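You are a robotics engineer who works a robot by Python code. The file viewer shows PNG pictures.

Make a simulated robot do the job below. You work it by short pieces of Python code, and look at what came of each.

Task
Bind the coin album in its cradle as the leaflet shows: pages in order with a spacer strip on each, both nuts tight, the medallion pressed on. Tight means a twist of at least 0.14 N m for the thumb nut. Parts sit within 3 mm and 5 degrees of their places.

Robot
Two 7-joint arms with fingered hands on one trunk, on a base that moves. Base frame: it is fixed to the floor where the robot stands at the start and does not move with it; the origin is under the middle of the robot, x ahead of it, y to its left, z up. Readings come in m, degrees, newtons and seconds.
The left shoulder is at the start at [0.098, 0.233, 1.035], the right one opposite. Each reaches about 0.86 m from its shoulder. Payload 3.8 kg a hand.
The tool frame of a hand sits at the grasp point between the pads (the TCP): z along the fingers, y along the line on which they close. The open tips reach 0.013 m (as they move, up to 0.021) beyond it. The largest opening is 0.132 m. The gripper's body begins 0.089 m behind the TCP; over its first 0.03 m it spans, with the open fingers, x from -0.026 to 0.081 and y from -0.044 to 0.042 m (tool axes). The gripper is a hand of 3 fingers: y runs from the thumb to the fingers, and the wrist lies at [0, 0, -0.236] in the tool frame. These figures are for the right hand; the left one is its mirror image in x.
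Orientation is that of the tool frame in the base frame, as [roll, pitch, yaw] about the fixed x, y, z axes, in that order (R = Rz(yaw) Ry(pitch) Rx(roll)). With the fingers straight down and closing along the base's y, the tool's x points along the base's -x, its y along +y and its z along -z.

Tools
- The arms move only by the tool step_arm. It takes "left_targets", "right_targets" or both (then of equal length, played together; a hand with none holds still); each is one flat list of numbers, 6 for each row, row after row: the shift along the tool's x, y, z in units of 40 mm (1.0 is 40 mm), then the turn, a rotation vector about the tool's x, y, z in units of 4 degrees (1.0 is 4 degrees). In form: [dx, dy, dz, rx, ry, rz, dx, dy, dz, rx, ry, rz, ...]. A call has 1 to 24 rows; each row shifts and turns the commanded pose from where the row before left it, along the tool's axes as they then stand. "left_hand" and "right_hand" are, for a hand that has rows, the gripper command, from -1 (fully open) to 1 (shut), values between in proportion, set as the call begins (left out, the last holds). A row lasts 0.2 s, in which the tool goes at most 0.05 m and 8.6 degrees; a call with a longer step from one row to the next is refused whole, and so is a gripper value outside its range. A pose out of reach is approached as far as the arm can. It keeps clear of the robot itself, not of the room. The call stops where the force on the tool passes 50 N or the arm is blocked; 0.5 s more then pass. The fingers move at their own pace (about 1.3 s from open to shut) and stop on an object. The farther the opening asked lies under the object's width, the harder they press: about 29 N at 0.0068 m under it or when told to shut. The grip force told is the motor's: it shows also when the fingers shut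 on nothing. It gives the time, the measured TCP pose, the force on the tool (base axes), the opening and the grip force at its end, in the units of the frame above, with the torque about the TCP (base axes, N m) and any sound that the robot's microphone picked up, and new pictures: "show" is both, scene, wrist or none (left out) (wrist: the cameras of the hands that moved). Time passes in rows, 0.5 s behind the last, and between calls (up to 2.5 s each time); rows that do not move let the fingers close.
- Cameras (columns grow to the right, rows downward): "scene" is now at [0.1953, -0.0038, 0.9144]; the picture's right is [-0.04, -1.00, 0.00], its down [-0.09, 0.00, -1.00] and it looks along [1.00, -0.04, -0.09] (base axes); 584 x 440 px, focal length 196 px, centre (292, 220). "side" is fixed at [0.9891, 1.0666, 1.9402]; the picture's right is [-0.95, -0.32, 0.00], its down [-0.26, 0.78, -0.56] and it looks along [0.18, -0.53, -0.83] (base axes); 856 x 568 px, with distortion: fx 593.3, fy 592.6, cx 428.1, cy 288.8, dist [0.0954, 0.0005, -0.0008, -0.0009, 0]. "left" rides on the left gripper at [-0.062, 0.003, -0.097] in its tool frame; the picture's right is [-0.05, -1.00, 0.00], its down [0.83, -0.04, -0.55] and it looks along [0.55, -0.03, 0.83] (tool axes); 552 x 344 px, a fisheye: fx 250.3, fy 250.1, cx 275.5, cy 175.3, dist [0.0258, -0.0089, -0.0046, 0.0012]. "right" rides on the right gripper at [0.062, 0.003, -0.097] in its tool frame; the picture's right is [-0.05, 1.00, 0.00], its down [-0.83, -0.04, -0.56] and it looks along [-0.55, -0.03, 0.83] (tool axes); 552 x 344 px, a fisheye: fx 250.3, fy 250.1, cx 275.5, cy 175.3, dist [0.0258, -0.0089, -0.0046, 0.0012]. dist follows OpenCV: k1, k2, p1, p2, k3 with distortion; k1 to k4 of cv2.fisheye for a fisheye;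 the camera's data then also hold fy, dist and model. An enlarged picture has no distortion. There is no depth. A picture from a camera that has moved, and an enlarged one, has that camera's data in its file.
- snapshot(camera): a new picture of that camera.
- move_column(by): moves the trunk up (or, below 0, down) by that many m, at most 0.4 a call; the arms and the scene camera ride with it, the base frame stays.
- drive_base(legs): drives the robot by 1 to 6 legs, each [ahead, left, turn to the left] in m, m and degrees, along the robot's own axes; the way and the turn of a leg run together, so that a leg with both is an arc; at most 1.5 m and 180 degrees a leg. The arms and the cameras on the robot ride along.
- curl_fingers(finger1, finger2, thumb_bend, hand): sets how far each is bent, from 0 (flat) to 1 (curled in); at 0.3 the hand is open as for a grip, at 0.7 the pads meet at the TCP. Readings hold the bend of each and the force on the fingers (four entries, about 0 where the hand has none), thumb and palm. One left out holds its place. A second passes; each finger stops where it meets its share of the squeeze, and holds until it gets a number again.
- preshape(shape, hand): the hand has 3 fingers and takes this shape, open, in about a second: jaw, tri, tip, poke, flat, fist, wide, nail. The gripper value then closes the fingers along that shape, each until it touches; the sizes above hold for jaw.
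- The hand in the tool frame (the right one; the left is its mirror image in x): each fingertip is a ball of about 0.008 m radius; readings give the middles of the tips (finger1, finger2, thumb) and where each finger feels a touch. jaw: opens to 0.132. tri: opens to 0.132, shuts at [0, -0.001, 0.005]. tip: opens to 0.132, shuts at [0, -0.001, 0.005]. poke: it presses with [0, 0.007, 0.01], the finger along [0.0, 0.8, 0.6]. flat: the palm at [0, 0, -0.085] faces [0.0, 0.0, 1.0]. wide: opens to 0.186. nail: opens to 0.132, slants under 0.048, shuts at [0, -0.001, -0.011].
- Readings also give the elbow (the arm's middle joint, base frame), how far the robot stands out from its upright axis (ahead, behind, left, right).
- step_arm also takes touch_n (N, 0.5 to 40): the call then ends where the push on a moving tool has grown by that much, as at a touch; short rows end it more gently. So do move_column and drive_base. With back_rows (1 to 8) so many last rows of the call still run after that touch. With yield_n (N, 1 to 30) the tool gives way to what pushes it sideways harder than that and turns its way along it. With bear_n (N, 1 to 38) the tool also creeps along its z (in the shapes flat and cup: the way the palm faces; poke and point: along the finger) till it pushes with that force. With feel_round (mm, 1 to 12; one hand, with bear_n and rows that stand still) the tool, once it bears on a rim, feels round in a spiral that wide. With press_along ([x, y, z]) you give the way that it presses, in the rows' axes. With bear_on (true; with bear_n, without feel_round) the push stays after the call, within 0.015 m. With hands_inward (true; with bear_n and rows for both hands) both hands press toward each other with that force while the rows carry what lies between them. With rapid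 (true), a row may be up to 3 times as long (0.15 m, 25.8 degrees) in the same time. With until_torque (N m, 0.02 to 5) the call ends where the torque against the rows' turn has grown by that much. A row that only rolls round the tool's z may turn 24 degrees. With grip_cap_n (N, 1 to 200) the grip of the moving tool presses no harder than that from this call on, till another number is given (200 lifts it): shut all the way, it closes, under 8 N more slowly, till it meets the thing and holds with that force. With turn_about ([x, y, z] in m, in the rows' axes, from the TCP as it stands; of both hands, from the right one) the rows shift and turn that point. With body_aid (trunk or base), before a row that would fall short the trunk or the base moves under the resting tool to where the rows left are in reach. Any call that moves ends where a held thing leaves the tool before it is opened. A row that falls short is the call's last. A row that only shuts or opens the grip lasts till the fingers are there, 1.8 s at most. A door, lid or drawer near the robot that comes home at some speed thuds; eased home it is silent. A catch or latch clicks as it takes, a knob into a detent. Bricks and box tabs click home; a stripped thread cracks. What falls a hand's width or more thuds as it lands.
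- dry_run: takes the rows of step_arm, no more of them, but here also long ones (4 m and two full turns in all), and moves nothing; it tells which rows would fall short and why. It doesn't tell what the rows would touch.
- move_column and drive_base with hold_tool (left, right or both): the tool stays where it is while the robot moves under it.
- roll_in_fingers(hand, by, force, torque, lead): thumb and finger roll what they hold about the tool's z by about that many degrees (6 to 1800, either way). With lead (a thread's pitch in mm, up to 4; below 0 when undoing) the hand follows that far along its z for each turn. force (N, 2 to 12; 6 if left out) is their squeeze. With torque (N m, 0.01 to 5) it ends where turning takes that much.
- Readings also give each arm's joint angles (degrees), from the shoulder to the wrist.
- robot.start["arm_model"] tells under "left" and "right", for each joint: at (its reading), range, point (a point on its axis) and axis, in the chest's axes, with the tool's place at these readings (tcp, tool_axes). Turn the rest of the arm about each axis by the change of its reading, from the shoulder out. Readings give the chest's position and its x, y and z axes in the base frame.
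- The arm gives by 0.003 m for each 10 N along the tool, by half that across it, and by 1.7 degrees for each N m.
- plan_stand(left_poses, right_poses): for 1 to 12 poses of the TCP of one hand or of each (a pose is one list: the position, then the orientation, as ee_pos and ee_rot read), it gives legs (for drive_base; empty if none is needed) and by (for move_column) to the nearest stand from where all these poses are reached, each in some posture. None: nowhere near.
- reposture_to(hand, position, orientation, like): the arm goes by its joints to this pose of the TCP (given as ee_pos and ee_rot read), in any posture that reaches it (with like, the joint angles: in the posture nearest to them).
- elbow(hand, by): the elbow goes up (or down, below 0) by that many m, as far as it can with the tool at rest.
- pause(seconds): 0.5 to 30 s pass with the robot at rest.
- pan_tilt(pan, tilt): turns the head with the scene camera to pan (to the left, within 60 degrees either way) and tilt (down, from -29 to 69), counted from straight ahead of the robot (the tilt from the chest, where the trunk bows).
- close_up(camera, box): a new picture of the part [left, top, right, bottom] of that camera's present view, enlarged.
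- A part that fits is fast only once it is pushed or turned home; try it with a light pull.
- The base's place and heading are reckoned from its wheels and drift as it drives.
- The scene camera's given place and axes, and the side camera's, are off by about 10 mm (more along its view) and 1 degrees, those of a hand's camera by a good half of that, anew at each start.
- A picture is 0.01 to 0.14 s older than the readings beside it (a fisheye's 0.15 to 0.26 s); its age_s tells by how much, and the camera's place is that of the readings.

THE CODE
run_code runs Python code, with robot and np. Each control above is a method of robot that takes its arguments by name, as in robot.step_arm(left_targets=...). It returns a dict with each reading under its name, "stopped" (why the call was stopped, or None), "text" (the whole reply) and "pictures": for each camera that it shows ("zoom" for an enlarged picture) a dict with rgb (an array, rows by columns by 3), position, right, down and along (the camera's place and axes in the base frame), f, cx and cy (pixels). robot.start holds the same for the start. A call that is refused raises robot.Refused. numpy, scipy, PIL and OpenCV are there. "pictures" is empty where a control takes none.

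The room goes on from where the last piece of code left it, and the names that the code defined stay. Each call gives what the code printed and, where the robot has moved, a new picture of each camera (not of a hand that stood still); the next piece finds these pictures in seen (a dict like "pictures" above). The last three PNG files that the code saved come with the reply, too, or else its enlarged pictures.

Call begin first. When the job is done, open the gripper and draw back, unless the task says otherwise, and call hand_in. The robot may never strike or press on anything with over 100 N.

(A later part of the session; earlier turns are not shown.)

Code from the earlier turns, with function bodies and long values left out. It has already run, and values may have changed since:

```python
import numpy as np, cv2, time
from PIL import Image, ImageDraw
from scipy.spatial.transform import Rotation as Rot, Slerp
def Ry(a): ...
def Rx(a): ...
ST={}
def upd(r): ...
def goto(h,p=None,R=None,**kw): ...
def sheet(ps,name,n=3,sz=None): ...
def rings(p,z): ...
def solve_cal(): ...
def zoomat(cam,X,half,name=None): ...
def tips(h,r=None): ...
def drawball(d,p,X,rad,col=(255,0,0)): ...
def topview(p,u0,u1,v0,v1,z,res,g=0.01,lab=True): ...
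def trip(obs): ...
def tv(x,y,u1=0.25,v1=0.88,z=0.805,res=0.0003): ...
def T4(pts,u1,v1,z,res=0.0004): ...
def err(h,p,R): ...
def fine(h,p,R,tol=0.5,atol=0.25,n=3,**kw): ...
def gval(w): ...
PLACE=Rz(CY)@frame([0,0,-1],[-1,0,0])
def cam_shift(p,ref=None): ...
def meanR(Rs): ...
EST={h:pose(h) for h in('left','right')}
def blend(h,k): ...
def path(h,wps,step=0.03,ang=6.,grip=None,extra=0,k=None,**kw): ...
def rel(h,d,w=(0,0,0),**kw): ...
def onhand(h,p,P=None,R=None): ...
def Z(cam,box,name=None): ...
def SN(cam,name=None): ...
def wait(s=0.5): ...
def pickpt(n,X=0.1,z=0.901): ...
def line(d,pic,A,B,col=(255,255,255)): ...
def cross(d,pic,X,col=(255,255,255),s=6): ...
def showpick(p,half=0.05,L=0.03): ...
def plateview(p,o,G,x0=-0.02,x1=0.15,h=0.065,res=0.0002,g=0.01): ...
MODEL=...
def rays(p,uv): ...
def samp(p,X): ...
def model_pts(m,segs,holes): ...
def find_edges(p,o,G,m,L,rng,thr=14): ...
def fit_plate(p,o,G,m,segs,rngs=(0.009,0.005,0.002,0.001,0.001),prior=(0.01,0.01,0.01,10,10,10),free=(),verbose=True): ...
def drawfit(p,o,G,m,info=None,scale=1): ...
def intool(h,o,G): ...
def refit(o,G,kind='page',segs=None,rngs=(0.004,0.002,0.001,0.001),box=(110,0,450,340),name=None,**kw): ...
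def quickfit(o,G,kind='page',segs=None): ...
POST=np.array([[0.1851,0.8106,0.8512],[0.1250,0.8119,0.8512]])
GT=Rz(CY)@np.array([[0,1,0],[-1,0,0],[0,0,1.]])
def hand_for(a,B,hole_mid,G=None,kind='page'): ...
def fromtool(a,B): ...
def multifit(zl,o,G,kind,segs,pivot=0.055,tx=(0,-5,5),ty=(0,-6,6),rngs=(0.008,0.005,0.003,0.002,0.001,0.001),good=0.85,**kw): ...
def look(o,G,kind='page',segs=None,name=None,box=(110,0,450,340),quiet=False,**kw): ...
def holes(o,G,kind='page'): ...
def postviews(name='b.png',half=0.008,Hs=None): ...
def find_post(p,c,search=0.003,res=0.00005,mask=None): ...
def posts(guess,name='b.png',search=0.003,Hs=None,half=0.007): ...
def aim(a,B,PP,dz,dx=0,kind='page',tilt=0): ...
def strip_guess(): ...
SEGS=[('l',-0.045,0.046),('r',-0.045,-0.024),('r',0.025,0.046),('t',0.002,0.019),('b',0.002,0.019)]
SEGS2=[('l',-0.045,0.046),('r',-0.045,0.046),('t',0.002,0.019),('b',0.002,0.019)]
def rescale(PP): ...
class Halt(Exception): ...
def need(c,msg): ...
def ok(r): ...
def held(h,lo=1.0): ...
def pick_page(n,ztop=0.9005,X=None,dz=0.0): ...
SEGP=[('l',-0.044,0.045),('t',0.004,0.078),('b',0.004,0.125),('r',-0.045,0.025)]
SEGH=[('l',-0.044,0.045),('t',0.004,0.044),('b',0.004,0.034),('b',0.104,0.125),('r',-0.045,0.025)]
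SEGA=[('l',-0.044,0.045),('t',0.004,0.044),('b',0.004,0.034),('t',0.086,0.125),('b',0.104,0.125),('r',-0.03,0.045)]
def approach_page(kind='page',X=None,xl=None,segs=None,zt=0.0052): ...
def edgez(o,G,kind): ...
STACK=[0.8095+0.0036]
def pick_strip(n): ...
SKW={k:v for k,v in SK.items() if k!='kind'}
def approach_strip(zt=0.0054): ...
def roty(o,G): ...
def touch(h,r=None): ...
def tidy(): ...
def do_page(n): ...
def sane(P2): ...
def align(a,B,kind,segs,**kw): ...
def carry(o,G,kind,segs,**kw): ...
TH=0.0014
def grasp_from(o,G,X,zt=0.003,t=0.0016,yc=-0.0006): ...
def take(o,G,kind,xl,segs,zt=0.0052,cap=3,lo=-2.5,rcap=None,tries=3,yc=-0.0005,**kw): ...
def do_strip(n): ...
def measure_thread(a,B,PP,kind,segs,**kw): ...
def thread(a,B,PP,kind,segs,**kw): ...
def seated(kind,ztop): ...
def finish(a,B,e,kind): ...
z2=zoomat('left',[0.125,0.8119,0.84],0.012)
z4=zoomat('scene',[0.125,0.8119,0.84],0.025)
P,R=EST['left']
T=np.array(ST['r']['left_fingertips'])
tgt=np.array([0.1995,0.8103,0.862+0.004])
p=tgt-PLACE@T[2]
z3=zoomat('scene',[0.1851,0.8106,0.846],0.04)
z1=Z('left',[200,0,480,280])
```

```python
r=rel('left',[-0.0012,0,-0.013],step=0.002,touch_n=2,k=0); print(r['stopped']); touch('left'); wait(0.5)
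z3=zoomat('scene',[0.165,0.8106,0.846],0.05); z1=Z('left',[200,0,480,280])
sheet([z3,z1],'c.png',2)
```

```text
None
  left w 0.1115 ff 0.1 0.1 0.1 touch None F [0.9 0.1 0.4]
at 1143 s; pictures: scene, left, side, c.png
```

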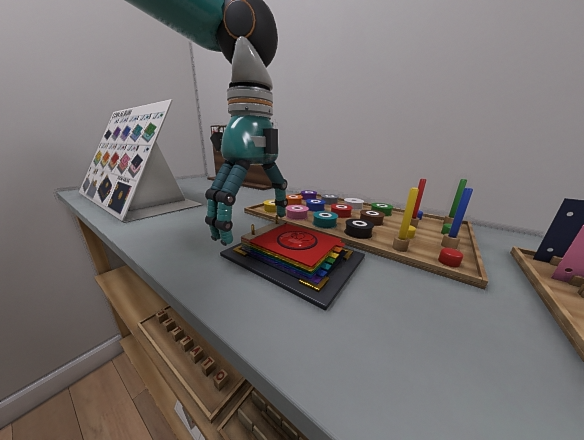

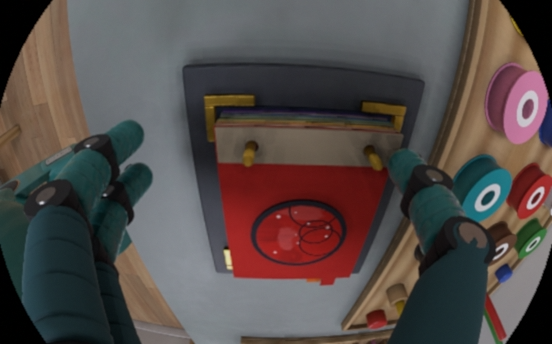

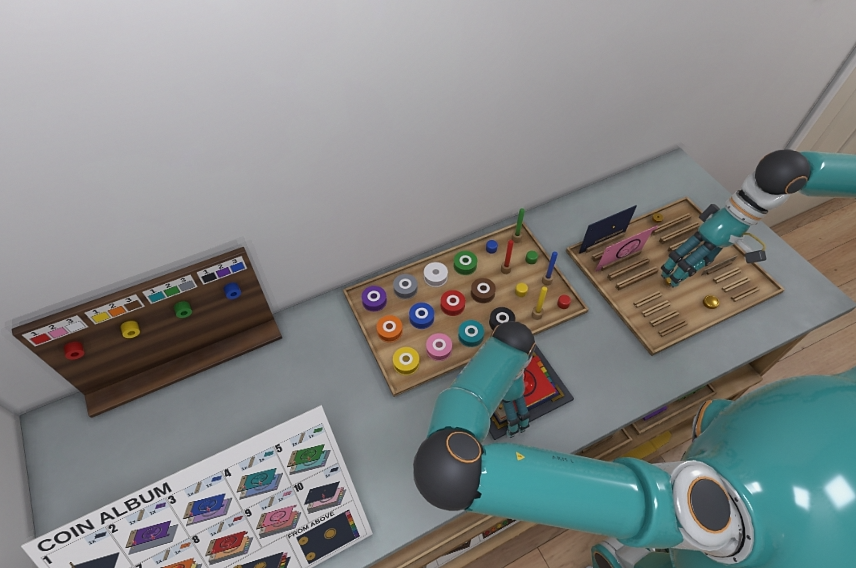

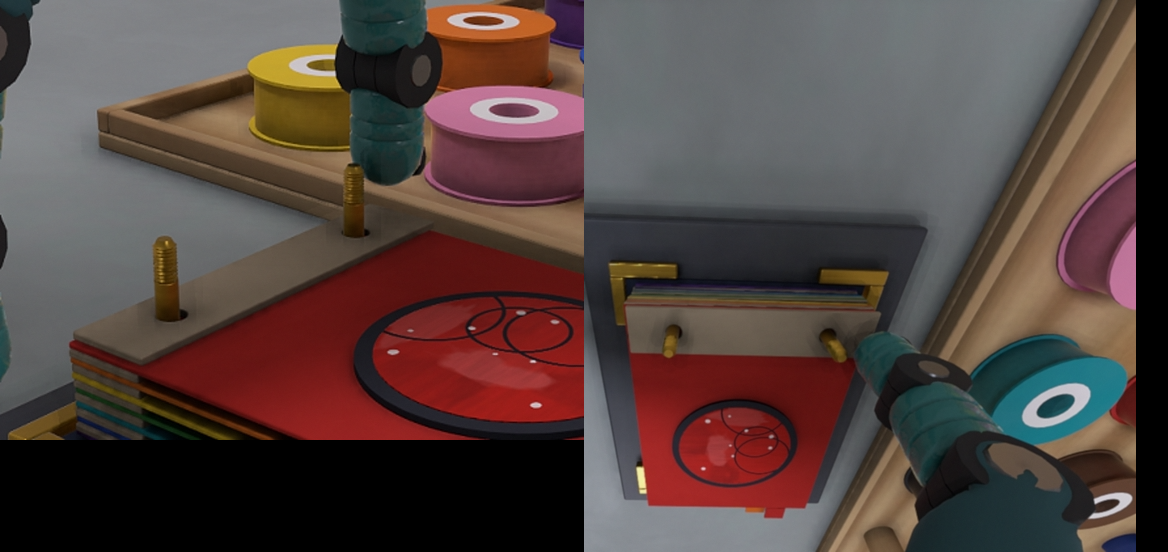

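```python
ok(rel('left',[0,0,0.035],step=0.01)); ok(goto('left',[0.155,0.79,0.90],PLACE)); wait(0.5)
seated('strip',STACK[0]); print(STACK)
z2=zoomat('scene',[0.15,0.80,0.83],0.045,'e.png'); upd(robot.pan_tilt(pan=5,tilt=5))
ok(goto('left',[0.15,0.80,0.97],PLACE,step=0.02))
do_page('pink')
```

```text
seat check (inliers, mm above expected) [(129, np.float64(1.5)), (129, np.float64(1.5)), (119, np.float64(11.2))]
[0.8347000000000003]
  right w 0.0082 ff 0.1 0.1 0.0 touch None F [ 0.  -0.1  1.5] 
  right w 0.0 ff 7.0 6.1 13.0 touch [[11.3, 0.8, 5.0], [-11.6, 1.3, 3.7], [-0.2, -0.5, 3.6]] F [-1.1  0.4  0.3] 
  right w 0.0 ff 6.6 5.8 12.5 touch [[10.6, 0.1, 4.1], [-11.9, 0.5, 4.1], [0.2, -1.0, 3.3]] F [ 0.8 -0.2 -0.2] 
  fit 194/226 [45, 35, 37, 39, 18, 20] o [-59.2   0.3  63.5] edge z f/t [66.4 64.3] rot [ 1.2 -1.1 -1.1]
  fit 143/174 [45, 27, 13, 26, 16, 16] o [-63.2  -0.5  23.6] edge z f/t [26.  23.6] rot [ 1.4 -0.3  0.1]
  fit 159/174 [45, 33, 20, 26, 16, 19] o [-61.8  -0.8   5.1] edge z f/t [6.5 5.2] rot [ 0.8 -0.  -0.3]
  fit 160/174 [45, 32, 20, 26, 16, 21] o [-60.3  -0.9   1.8] edge z f/t [3.  1.8] rot [0.7 0.2 0.5]
  fit 158/174 [45, 32, 19, 26, 16, 20] o [-60.5   0.5   2.8] edge z f/t [4.3 3.1] rot [ 0.7 -0.  -0.2]
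  aligned after 1 [ 0.6 -0.9  0.3] [5.  3.9]
  left w 0.0931 ff 1.4 1.8 1.8 touch [[-11.1, 48.2, 5.5], [11.9, 48.2, 5.0], [0.5, -48.0, 4.1]] F [1.  1.  0.5] 
  fit 162/174 [44, 33, 20, 26, 16, 23] o [-62.   -1.2   4.9] edge z f/t [4.9 4.8] rot [0.1 0.8 0.4]
  left w 0.0932 ff 1.0 1.5 2.3 touch [[-12.3, 47.4, 5.3], [11.5, 48.3, 5.7], [0.2, -47.7, 3.8]] F [-1.5  0.6 -0.6] 
  fit 148/174 [44, 26, 20, 23, 16, 19] o [-61.8  -1.4   2.5] edge z f/t [5.  4.7] rot [ 0.2 -1.5  0.2]
  fit 154/174 [44, 27, 20, 26, 15, 22] o [-61.8  -1.5   2.4] edge z f/t [4.9 4.8] rot [ 0.1 -1.5  0.2]
  left w 0.0931 ff 0.9 1.5 2.5 touch [[-12.2, 47.6, 5.1], [11.8, 47.6, 5.2], [-0.5, -47.3, 4.4]] F [-0.3 -0.   0.3] 
  fit 158/197 [38, 24, 33, 26, 23, 14] o [-61.9  -1.6   1.9] edge z f/t [4.9 5.1] rot [-0.1 -2.1  0.2]
  fit 177/197 [45, 23, 40, 26, 24, 19] o [-61.9  -1.6   1.9] edge z f/t [4.9 5.2] rot [-0.2 -2.2  0.3]
  fit 172/197 [45, 25, 33, 26, 24, 19] o [-61.9  -1.7   1.9] edge z f/t [4.8 5.3] rot [-0.3 -2.1  0.2]
  posts [1.5  0.75 1.55 0.85] spacing 60.07
  holes - posts [-1.41 -0.51  3.4  -1.41 -0.65  3.51]
  fit 177/197 [42, 25, 40, 26, 24, 20] o [-61.9  -1.7   1.9] edge z f/t [4.8 5.3] rot [-0.3 -2.2  0.2]
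  posts [0.62 0.31 1.68 0.61] spacing 59.06
  holes - posts [0.45 0.54 5.1  0.44 0.35 5.12]
  left w 0.0931 ff 0.9 1.5 2.4 touch [[-12.6, 48.3, 5.0], [11.9, 48.2, 5.2], [0.0, -48.5, 4.0]] F [-0.4 -0.6 -0.2] 
  fit 170/197 [45, 27, 40, 26, 16, 16] o [-61.9  -1.6   1.9] edge z f/t [5.  5.1] rot [-0.  -2.2  0.2]
  posts [0.96 0.61 1.38 0.77] spacing 59.70
  posts - holes [-0.17 -0.02  2.93 -0.17  0.04  3.17]
  down -0.0056
  left w 0.0931 ff 0.9 1.5 2.4 touch [[-11.7, 47.8, 4.3], [11.8, 47.9, 4.5], [0.4, -48.6, 3.7]] F [-0.1  0.4 -0.4] 
  seat check (inliers, mm above expected) [(197, np.float64(0.3)), (198, np.float64(0.3)), (98, np.float64(8.3))]
at 1209 s; pictures: scene, right, left, side, e.png, d.png
```

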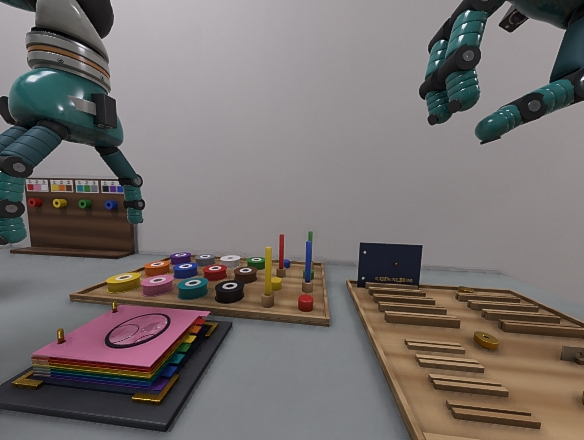

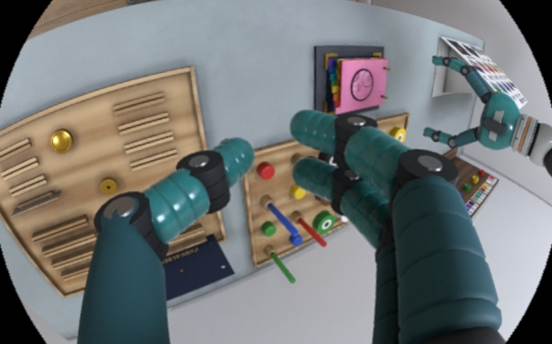

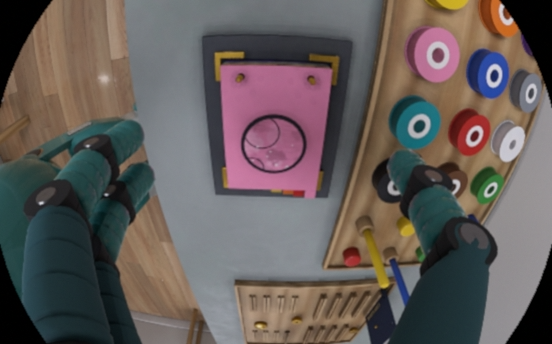

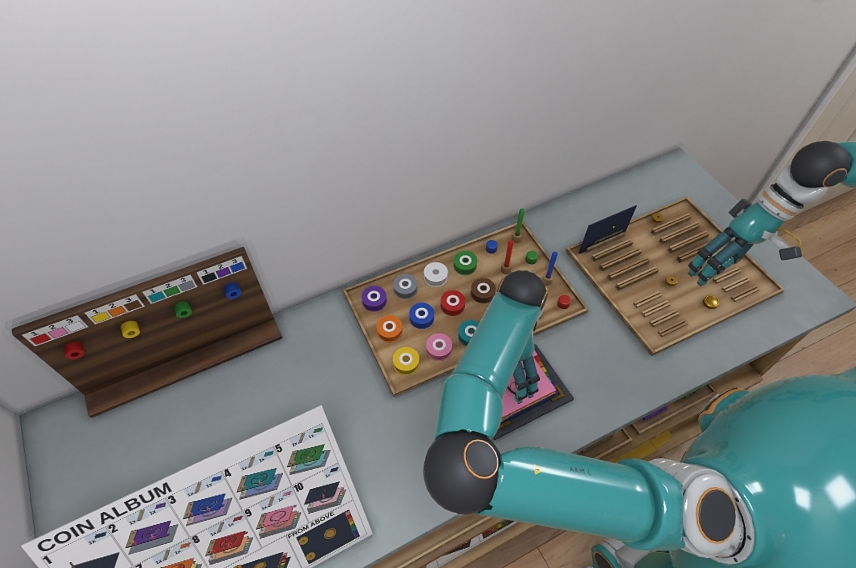

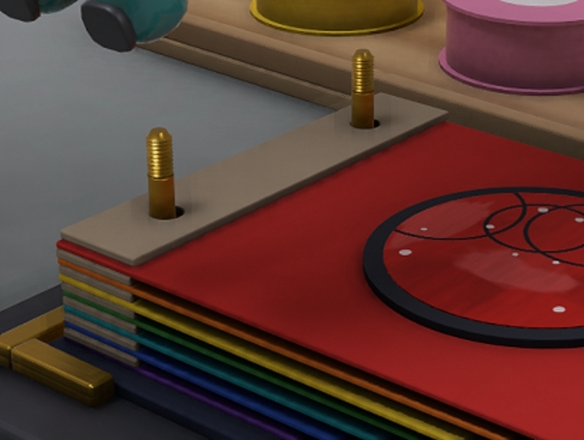

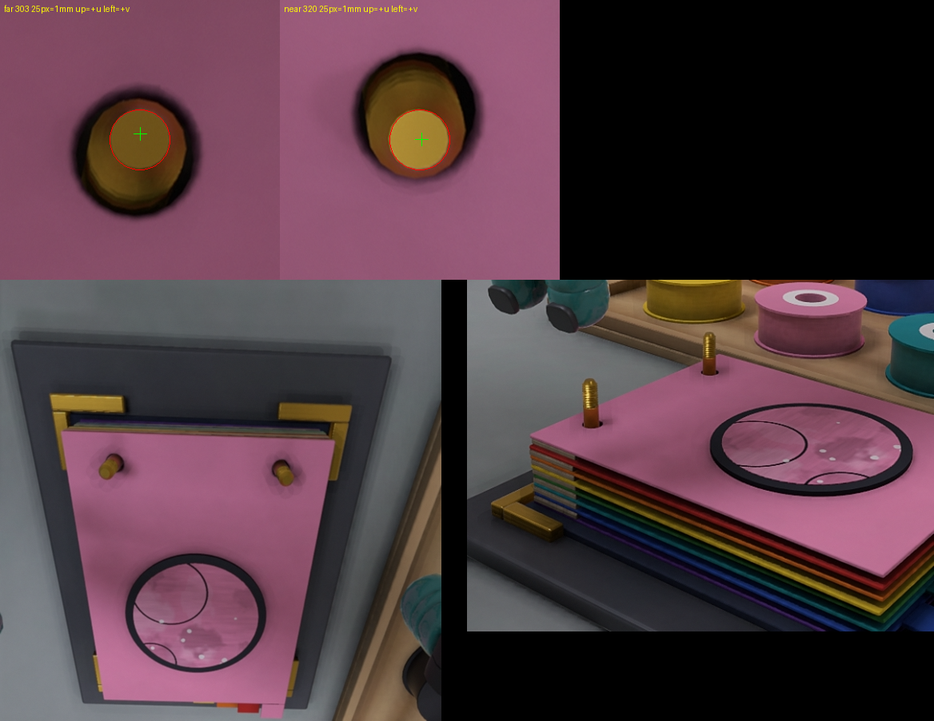

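```python
do_strip('R4')
```

```text
right w 0.0085 ff 0.1 0.1 0.0 touch None F [ 0.6  0.1 -0.4] 
  right w 0.0 ff 5.7 5.1 7.1 touch [[11.0, 3.6, 7.8], [-11.7, 3.2, 7.4], [-0.3, 0.3, 4.0]] F [-2.2  0.4  2.4] 
  right w 0.0 ff 4.3 4.0 8.4 touch [[11.3, 1.4, 4.8], [-11.4, 2.4, 3.6], [0.2, -1.4, 3.9]] F [1.1 0.2 0.2] 
  fit 98/134 [23, 22, 9, 6, 24, 14] o [-8.9 -4.  42.4] edge z f/t [44.3 41.2] rot [1.8 4.6 0.4]
  fit 123/134 [44, 22, 9, 9, 20, 19] o [-10.   -0.7  20.2] edge z f/t [21.5 20.6] rot [0.6 0.6 0.2]
  fit 116/134 [42, 22, 9, 9, 19, 15] o [-11.   -0.8   3.2] edge z f/t [4.7 3.7] rot [0.6 0.1 0.1]
  aligned after 3 [-0.5 -0.4  0.2] [5.5 3.7]
  left w 0.0923 ff 1.3 2.0 2.1 touch [[-8.7, 47.8, 4.8], [10.9, 48.4, 5.5], [0.9, -48.3, 4.7]] F [-2.3 -0.4  0.6] 
  fit 110/134 [44, 22, 5, 8, 17, 14] o [-9.9 -0.8  3.5] edge z f/t [4.9 4. ] rot [ 0.5 -0.2 -0.6]
  left w 0.0917 ff 0.9 1.6 2.6 touch [[-7.8, 48.3, 5.1], [10.4, 48.2, 4.8], [-0.2, -47.9, 4.0]] F [-0.2 -0.2  0.7] 
  fit 111/134 [45, 22, 6, 8, 16, 14] o [-9.8 -1.3  3.2] edge z f/t [4.7 3.7] rot [ 0.6 -0.  -0.7]
  fit 114/134 [45, 22, 6, 8, 18, 15] o [-9.8 -1.3  3.2] edge z f/t [4.7 3.6] rot [ 0.6 -0.1 -0.7]
  left w 0.0918 ff 0.9 1.6 2.4 touch [[-7.6, 47.6, 5.3], [11.0, 47.8, 5.3], [0.0, -48.1, 4.7]] F [ 0.1  0.2 -0.5] 
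  fit 118/158 [28, 44, 6, 8, 14, 18] o [-9.7 -1.2  3.5] edge z f/t [4.8 4. ] rot [ 0.5  0.4 -0.8]
  fit 135/158 [45, 43, 6, 8, 15, 18] o [-9.7 -1.2  3.4] edge z f/t [4.8 3.8] rot [ 0.6  0.7 -0.8]
  posts [-0.25 -0.15  0.05 -0.05] spacing 59.82
  fit 134/158 [45, 46, 4, 8, 15, 16] o [-9.7 -1.2  3.4] edge z f/t [4.7 3.9] rot [ 0.5  0.6 -0.8]
  posts [-0.13 -0.6  -0.36 -0.39] spacing 60.35
  holes - posts [ 0.1  -0.03  3.41  0.09 -0.1   3.47]
  left w 0.0918 ff 1.0 1.6 2.4 touch [[-7.9, 48.0, 5.0], [10.6, 47.9, 4.4], [-0.7, -47.1, 3.7]] F [ 0.3 -0.8 -0.1] 
  fit 125/158 [45, 46, 6, 8, 13, 7] o [-9.7 -1.   3.4] edge z f/t [4.9 3.7] rot [ 0.7  0.7 -0.9]
  posts [ 0.35 -0.16  0.22  0.02] spacing 60.25
  posts - holes [0.67 0.23 3.8  0.67 0.44 3.98]
  fit 123/158 [45, 46, 5, 8, 11, 8] o [-9.7 -1.   3.4] edge z f/t [4.9 3.7] rot [ 0.7  0.7 -0.9]
  posts [0.4  0.92 1.11 1.15] spacing 59.40
  posts - holes [0.62 0.29 3.7  0.63 0.55 3.89]
  fit 126/158 [45, 46, 6, 7, 10, 12] o [-9.6 -1.3  3.6] edge z f/t [4.8 4.2] rot [ 0.4  0.9 -0.7]
  posts [0.09 0.46 0.11 0.7 ] spacing 60.10
  posts - holes [-0.66  0.38  4.99 -0.66  0.41  4.79]
  fit 126/158 [45, 46, 5, 4, 12, 14] o [-10.   -0.7   2.8] edge z f/t [4.3 3.2] rot [ 0.6 -0.1 -0.9]
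  posts [0.85 0.51 0.47 0.74] spacing 60.50
  posts - holes [0.91 0.04 5.66 0.92 0.23 5.74]
  down -0.0027
  left w 0.0889 ff 0.1 0.0 0.1 touch None F [ 0.2 -0.8  0.4] 
  seat check (inliers, mm above expected) [(65, np.float64(0.0)), (57, np.float64(14.9)), (116, np.float64(14.2))]
at 1270 s; pictures: scene, right, left, side, d.png
```

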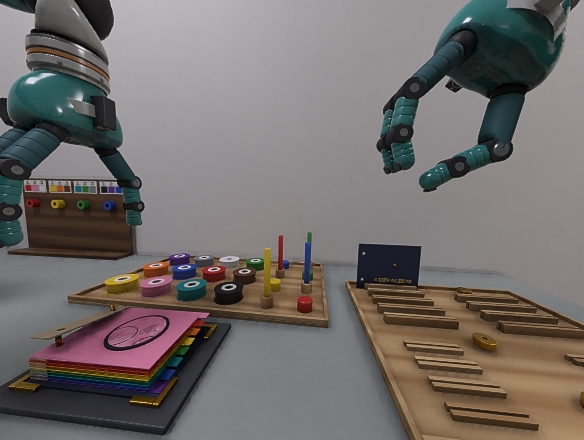

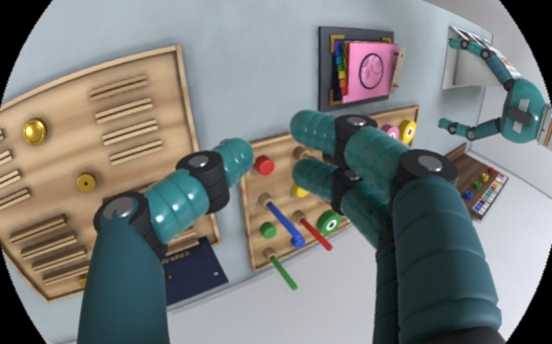

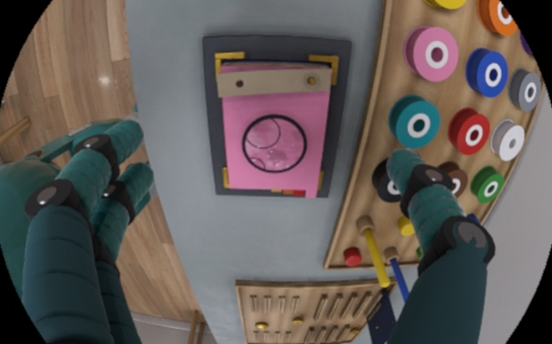

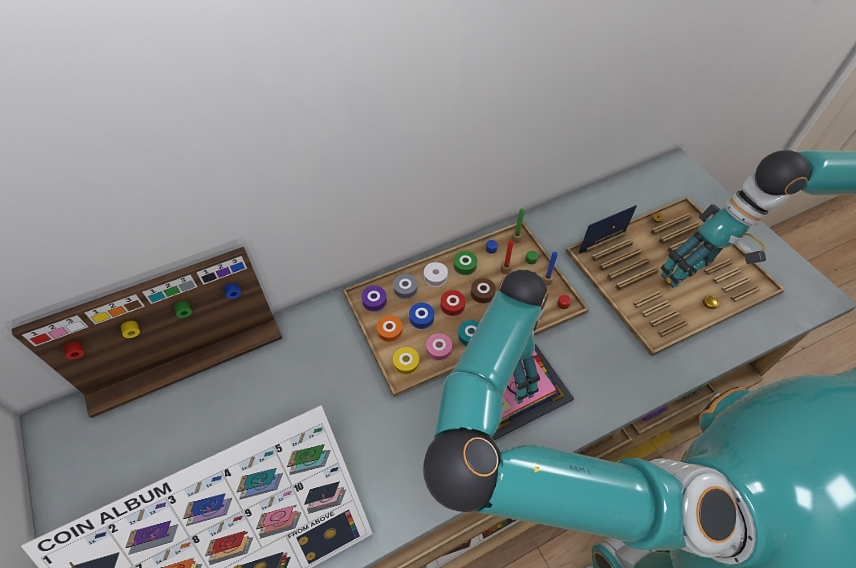

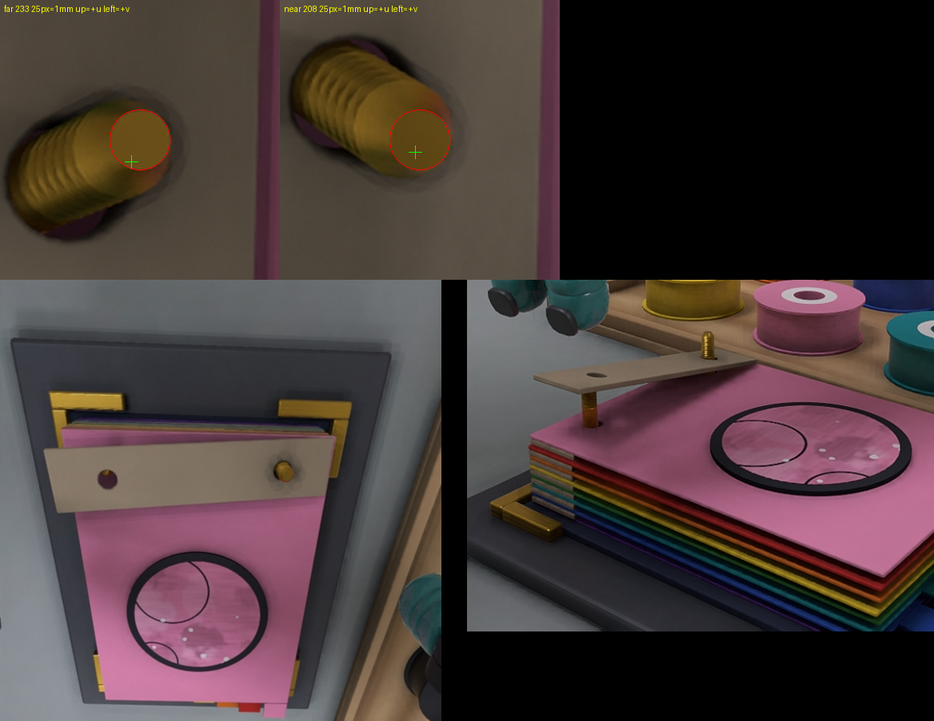

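```python
ok(goto('left',[0.14,0.785,0.895],PLACE,step=0.015)); wait(0.5)
z1=zoomat('left',[0.1851,0.8106,0.845],0.014); z2=zoomat('left',[0.125,0.8119,0.851],0.014)
upd(robot.pan_tilt(pan=35,tilt=20)); z3=zoomat('scene',[0.1851,0.8106,0.846],0.025); z4=zoomat('scene',[0.125,0.8119,0.85],0.025)
sheet([z1,z2,z3,z4],'c.png',2)
o=POST.mean(0)-GT[:,0]*0.01; o[2]=0.8480
zl=Z('left',[150,0,410,260])
best=None
for ang in (-11,11):
    G0=GT@Rx(ang)
    try:
        oo,G,info=fit_plate(zl,o,G0,MODEL['strip'],SEGS2,rngs=(0.004,0.003,0.002,0.001,0.001),verbose=False,prior=(0.004,0.004,0.004,5,5,5)); n=int(info['inl'].sum()); print(ang,n,oo,holes(oo,G,'strip'))
        if best is None or n>best[0]: best=(n,oo,G,info)
    except Exception as e: print(ang,e)
drawfit(zl,best[1],best[2],MODEL['strip'],best[3],1.5).save('a.png'); print(best[2])
```

```text
-11 138 [0.155  0.8192 0.8478] [[0.1845 0.8096 0.8416]
 [0.1256 0.8088 0.8532]]
11 91 [0.1642 0.8195 0.8474] [[0.1939 0.8101 0.8417]
 [0.1347 0.8089 0.8516]]
[[ 0.0056  0.9809  0.1947]
 [-0.9992  0.0133 -0.0382]
 [-0.0401 -0.1943  0.9801]]
at 1273 s; pictures: scene, left, side, c.png, a.png
```

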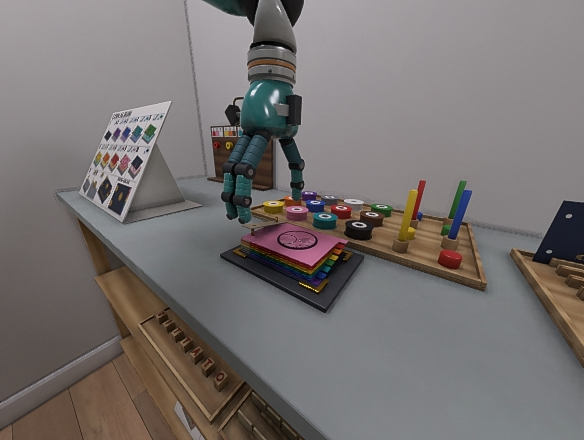

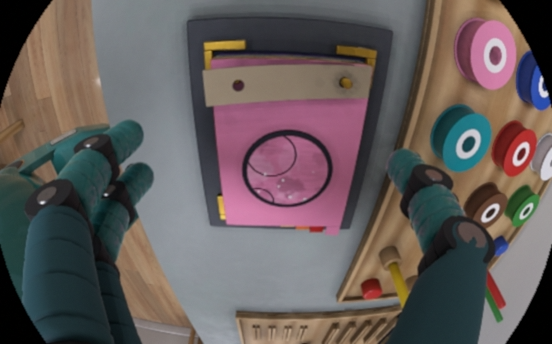

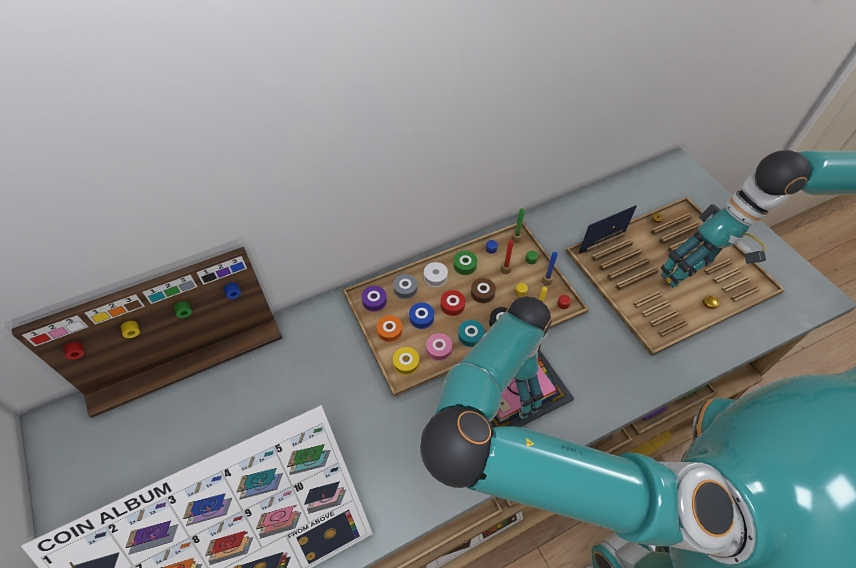

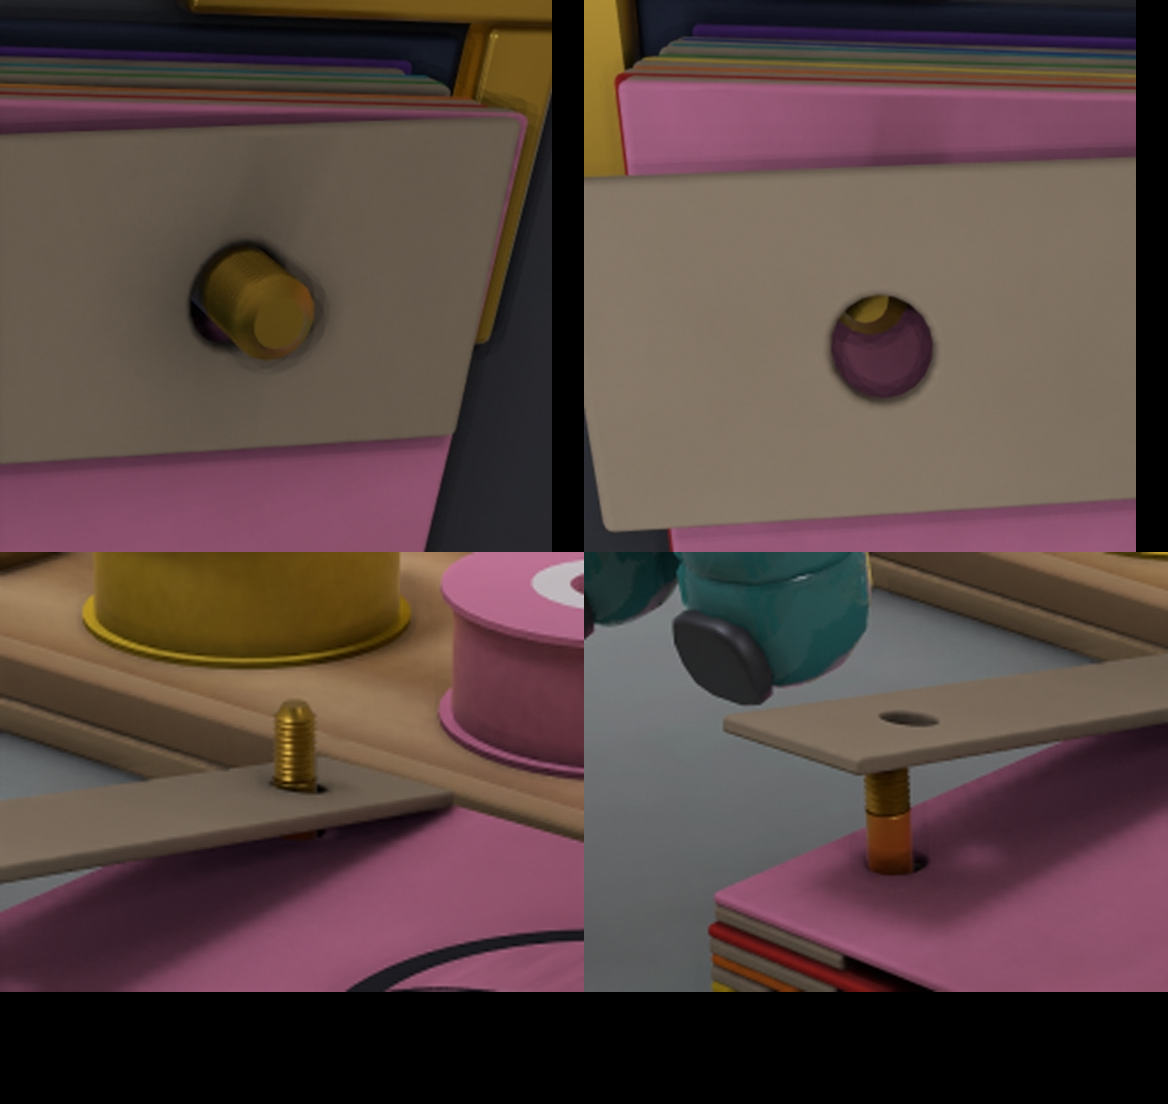

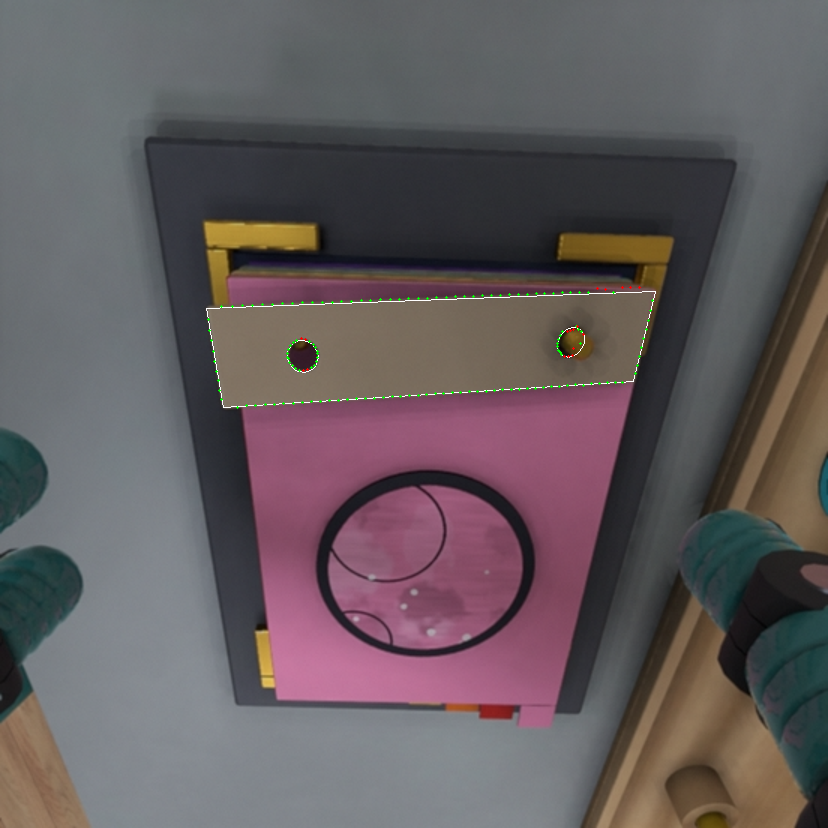

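```python
T=np.array(ST['r']['left_fingertips']); T1=np.array([-0.012,0.0648,0.005])
tgt=np.array([0.116,0.7988-0.008-0.003,0.8542])
p=tgt-PLACE@T1; print(p, T@PLACE.T+p)
ok(path('left',[(p+[0,-0.002,0.028],PLACE),(p+[0,-0.002,0.008],PLACE),(p+[0,-0.002,0],PLACE),(p,PLACE)],step=0.006,k=0.2,touch_n=2)); wait(0.5); touch('left')
SS=(best[1],best[2])
def chk():
    global SS
    zl=Z('left',[110,0,400,260])
    z3=zoomat('scene',[0.125,0.8050,0.85],0.03); z2=zoomat('left',[0.122,0.805,0.852],0.025)
    sheet([z3,z2],'c.png',2)
    print(tips('left') if 'tips' in globals() else '')
chk()
```

```text
[0.1805 0.7744 0.8592] [[0.1167 0.7876 0.8539]
 [0.1162 0.7628 0.8536]
 [0.2457 0.7731 0.8555]]
  left w 0.1133 ff 0.0 0.0 0.0 touch None F [-0.9 -0.4 -0.6] 
[[0.1176 0.7872 0.8531]
 [0.1171 0.7625 0.8528]
 [0.2466 0.7726 0.8551]]
at 1277 s; pictures: scene, left, side, c.png
```

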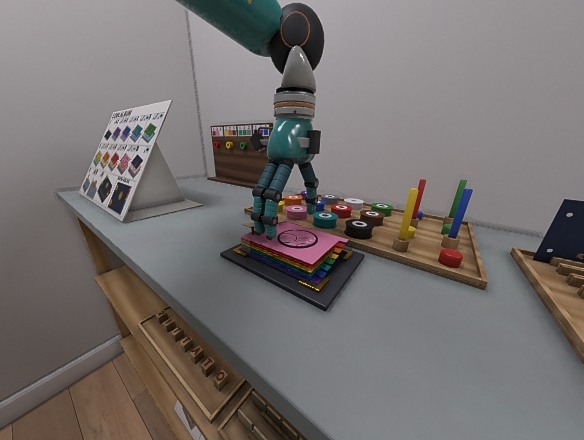

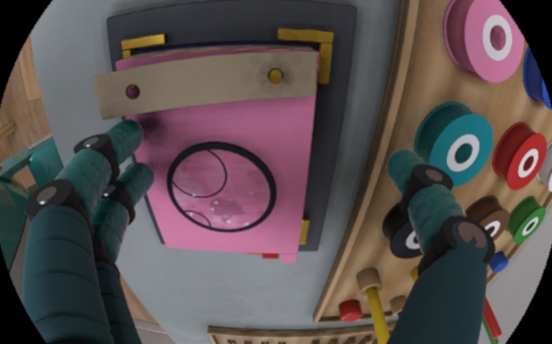

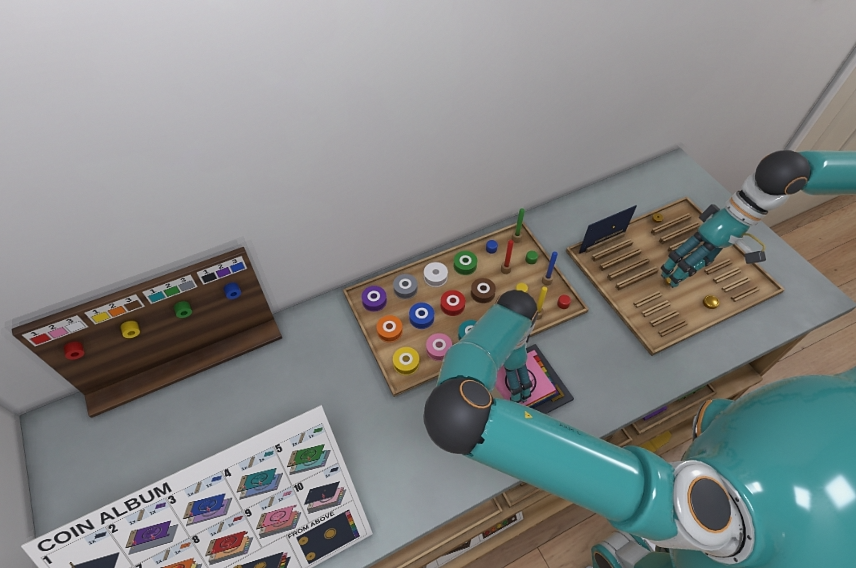

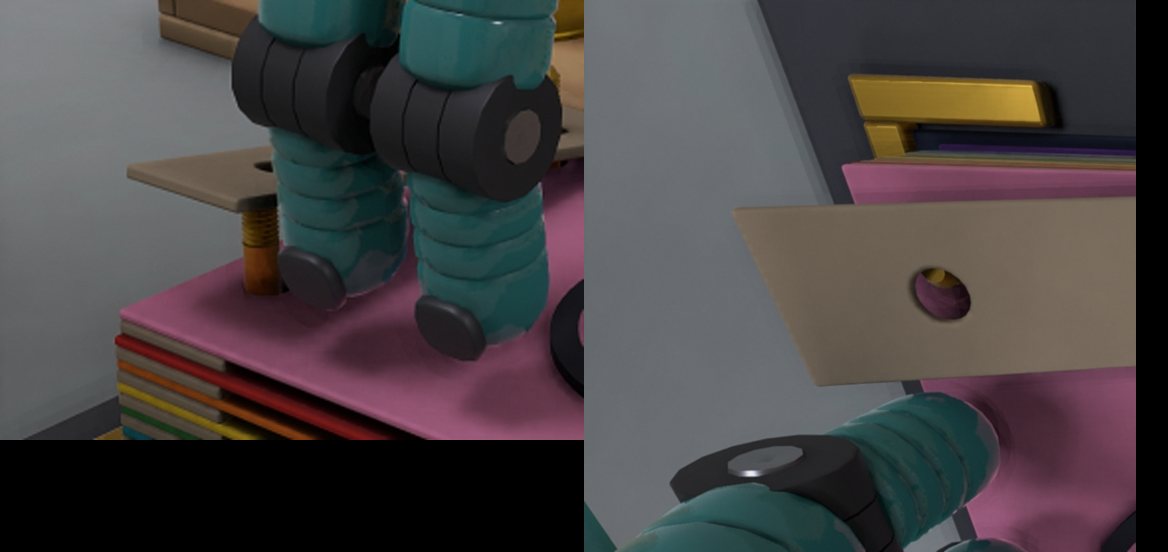

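```python
def fitstrip():
    global SS
    zl=Z('left',[80,0,370,220]); bestl=None
    for da in (0,4,9):
        o0,G0=SS; piv=holes(o0,G0,'strip')[0]; Rr=Rot.from_rotvec(np.radians(da)*G0[:,0]).as_matrix()
        try:
            oo,G,info=fit_plate(zl,piv+Rr@(o0-piv),Rr@G0,MODEL['strip'],SEGS2,rngs=(0.003,0.002,0.001,0.001),verbose=False,prior=(0.003,0.003,0.003,4,4,4)); n=int(info['inl'].sum())
            if bestl is None or n>bestl[0]: bestl=(n,oo,G,info)
        except Exception as e: pass
    SS=(bestl[1],bestl[2]); H=holes(*SS,'strip'); print(bestl[0],np.round((H-POST)*1000,1).ravel()); return H
H0=fitstrip()
for i in range(7):
    ok(rel('left',[0,0.002 if i==0 else 0.001,0],k=0)); wait(0.5); H=fitstrip()
    if H[1,2]<H0[1,2]-0.002 or H[1,1]-H0[1,1]>0.0019: break
touch('left'); chk()
```

```text
128 [ 0.3 -1.1 -9.2  1.7 -3.   3. ]
118 [ 1.3 -1.2 -8.2  2.7 -3.2  4. ]
119 [-0.3 -0.5 -8.2 -0.2 -1.1 -9.5]
  left w 0.1133 ff 0.0 0.0 0.0 touch None F [0.1 0.  1. ] 
[[0.1163 0.791  0.8538]
 [0.1157 0.7662 0.8535]
 [0.2453 0.7764 0.8558]]
at 1279 s; pictures: scene, left, side, c.png
```

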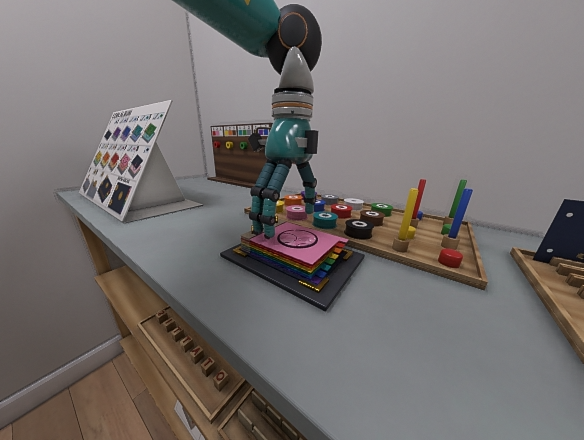

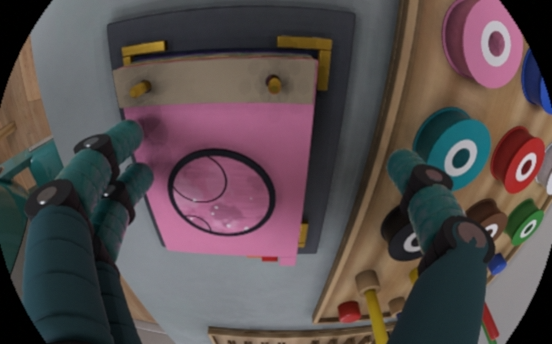

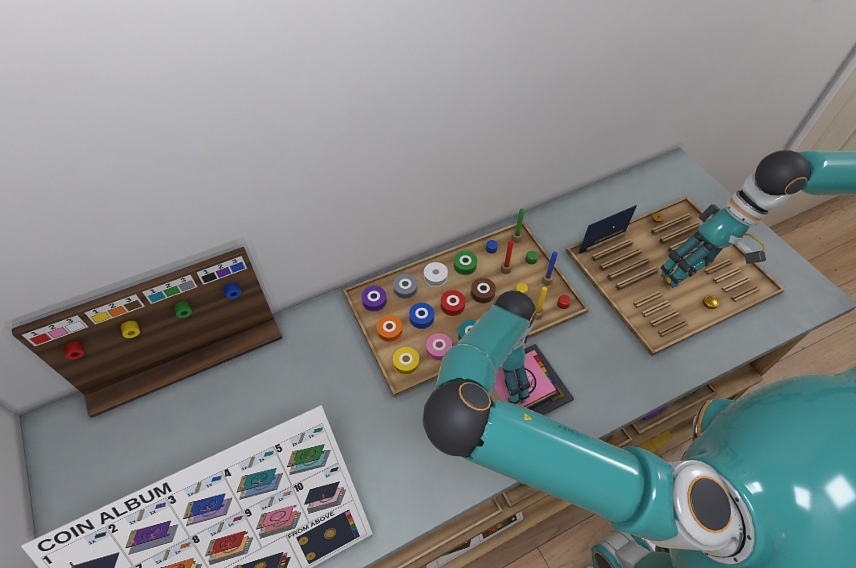

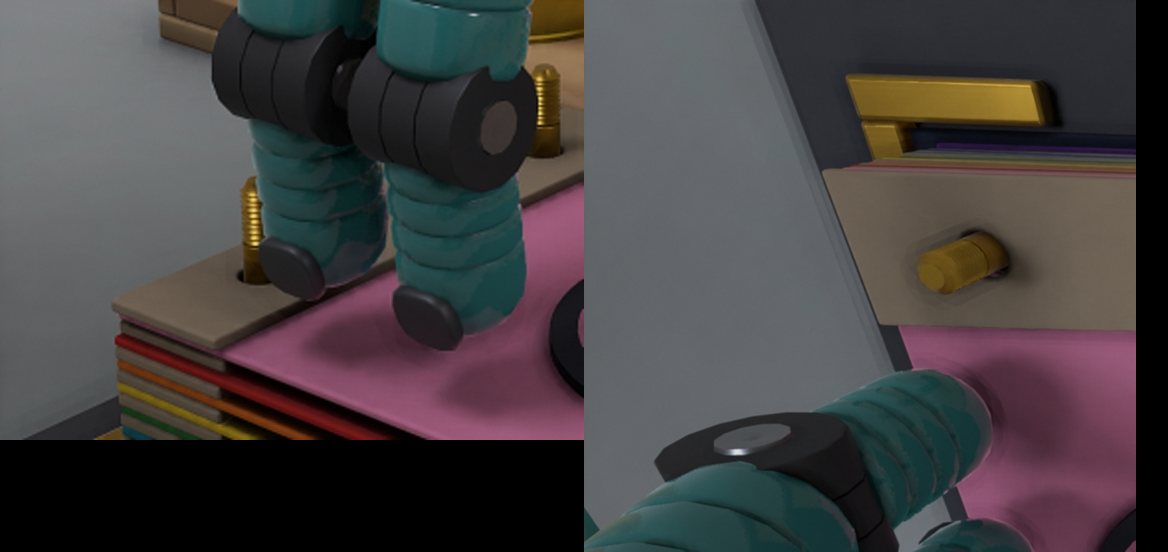

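```python
ok(rel('left',[0,-0.003,0.004],step=0.005)); ok(rel('left',[0,0,0.035],step=0.01)); ok(goto('left',[0.155,0.79,0.90],PLACE)); wait(0.5)
seated('strip',STACK[0]); print(STACK)
z2=zoomat('scene',[0.135,0.80,0.83],0.035,'a.png')
ok(goto('left',[0.15,0.80,0.97],PLACE,step=0.02))
upd(robot.pan_tilt(pan=60,tilt=3))
s=SN('scene'); Image.fromarray(s['rgb']).save('b.png')
Z('side',[20,400,380,568],'c.png')
```

```text
seat check (inliers, mm above expected) [(134, np.float64(0.4)), (135, np.float64(0.4)), (117, np.float64(6.1))]
[0.8383000000000004]
at 1285 s; pictures: scene, left, side, a.png, b.png, c.png
```

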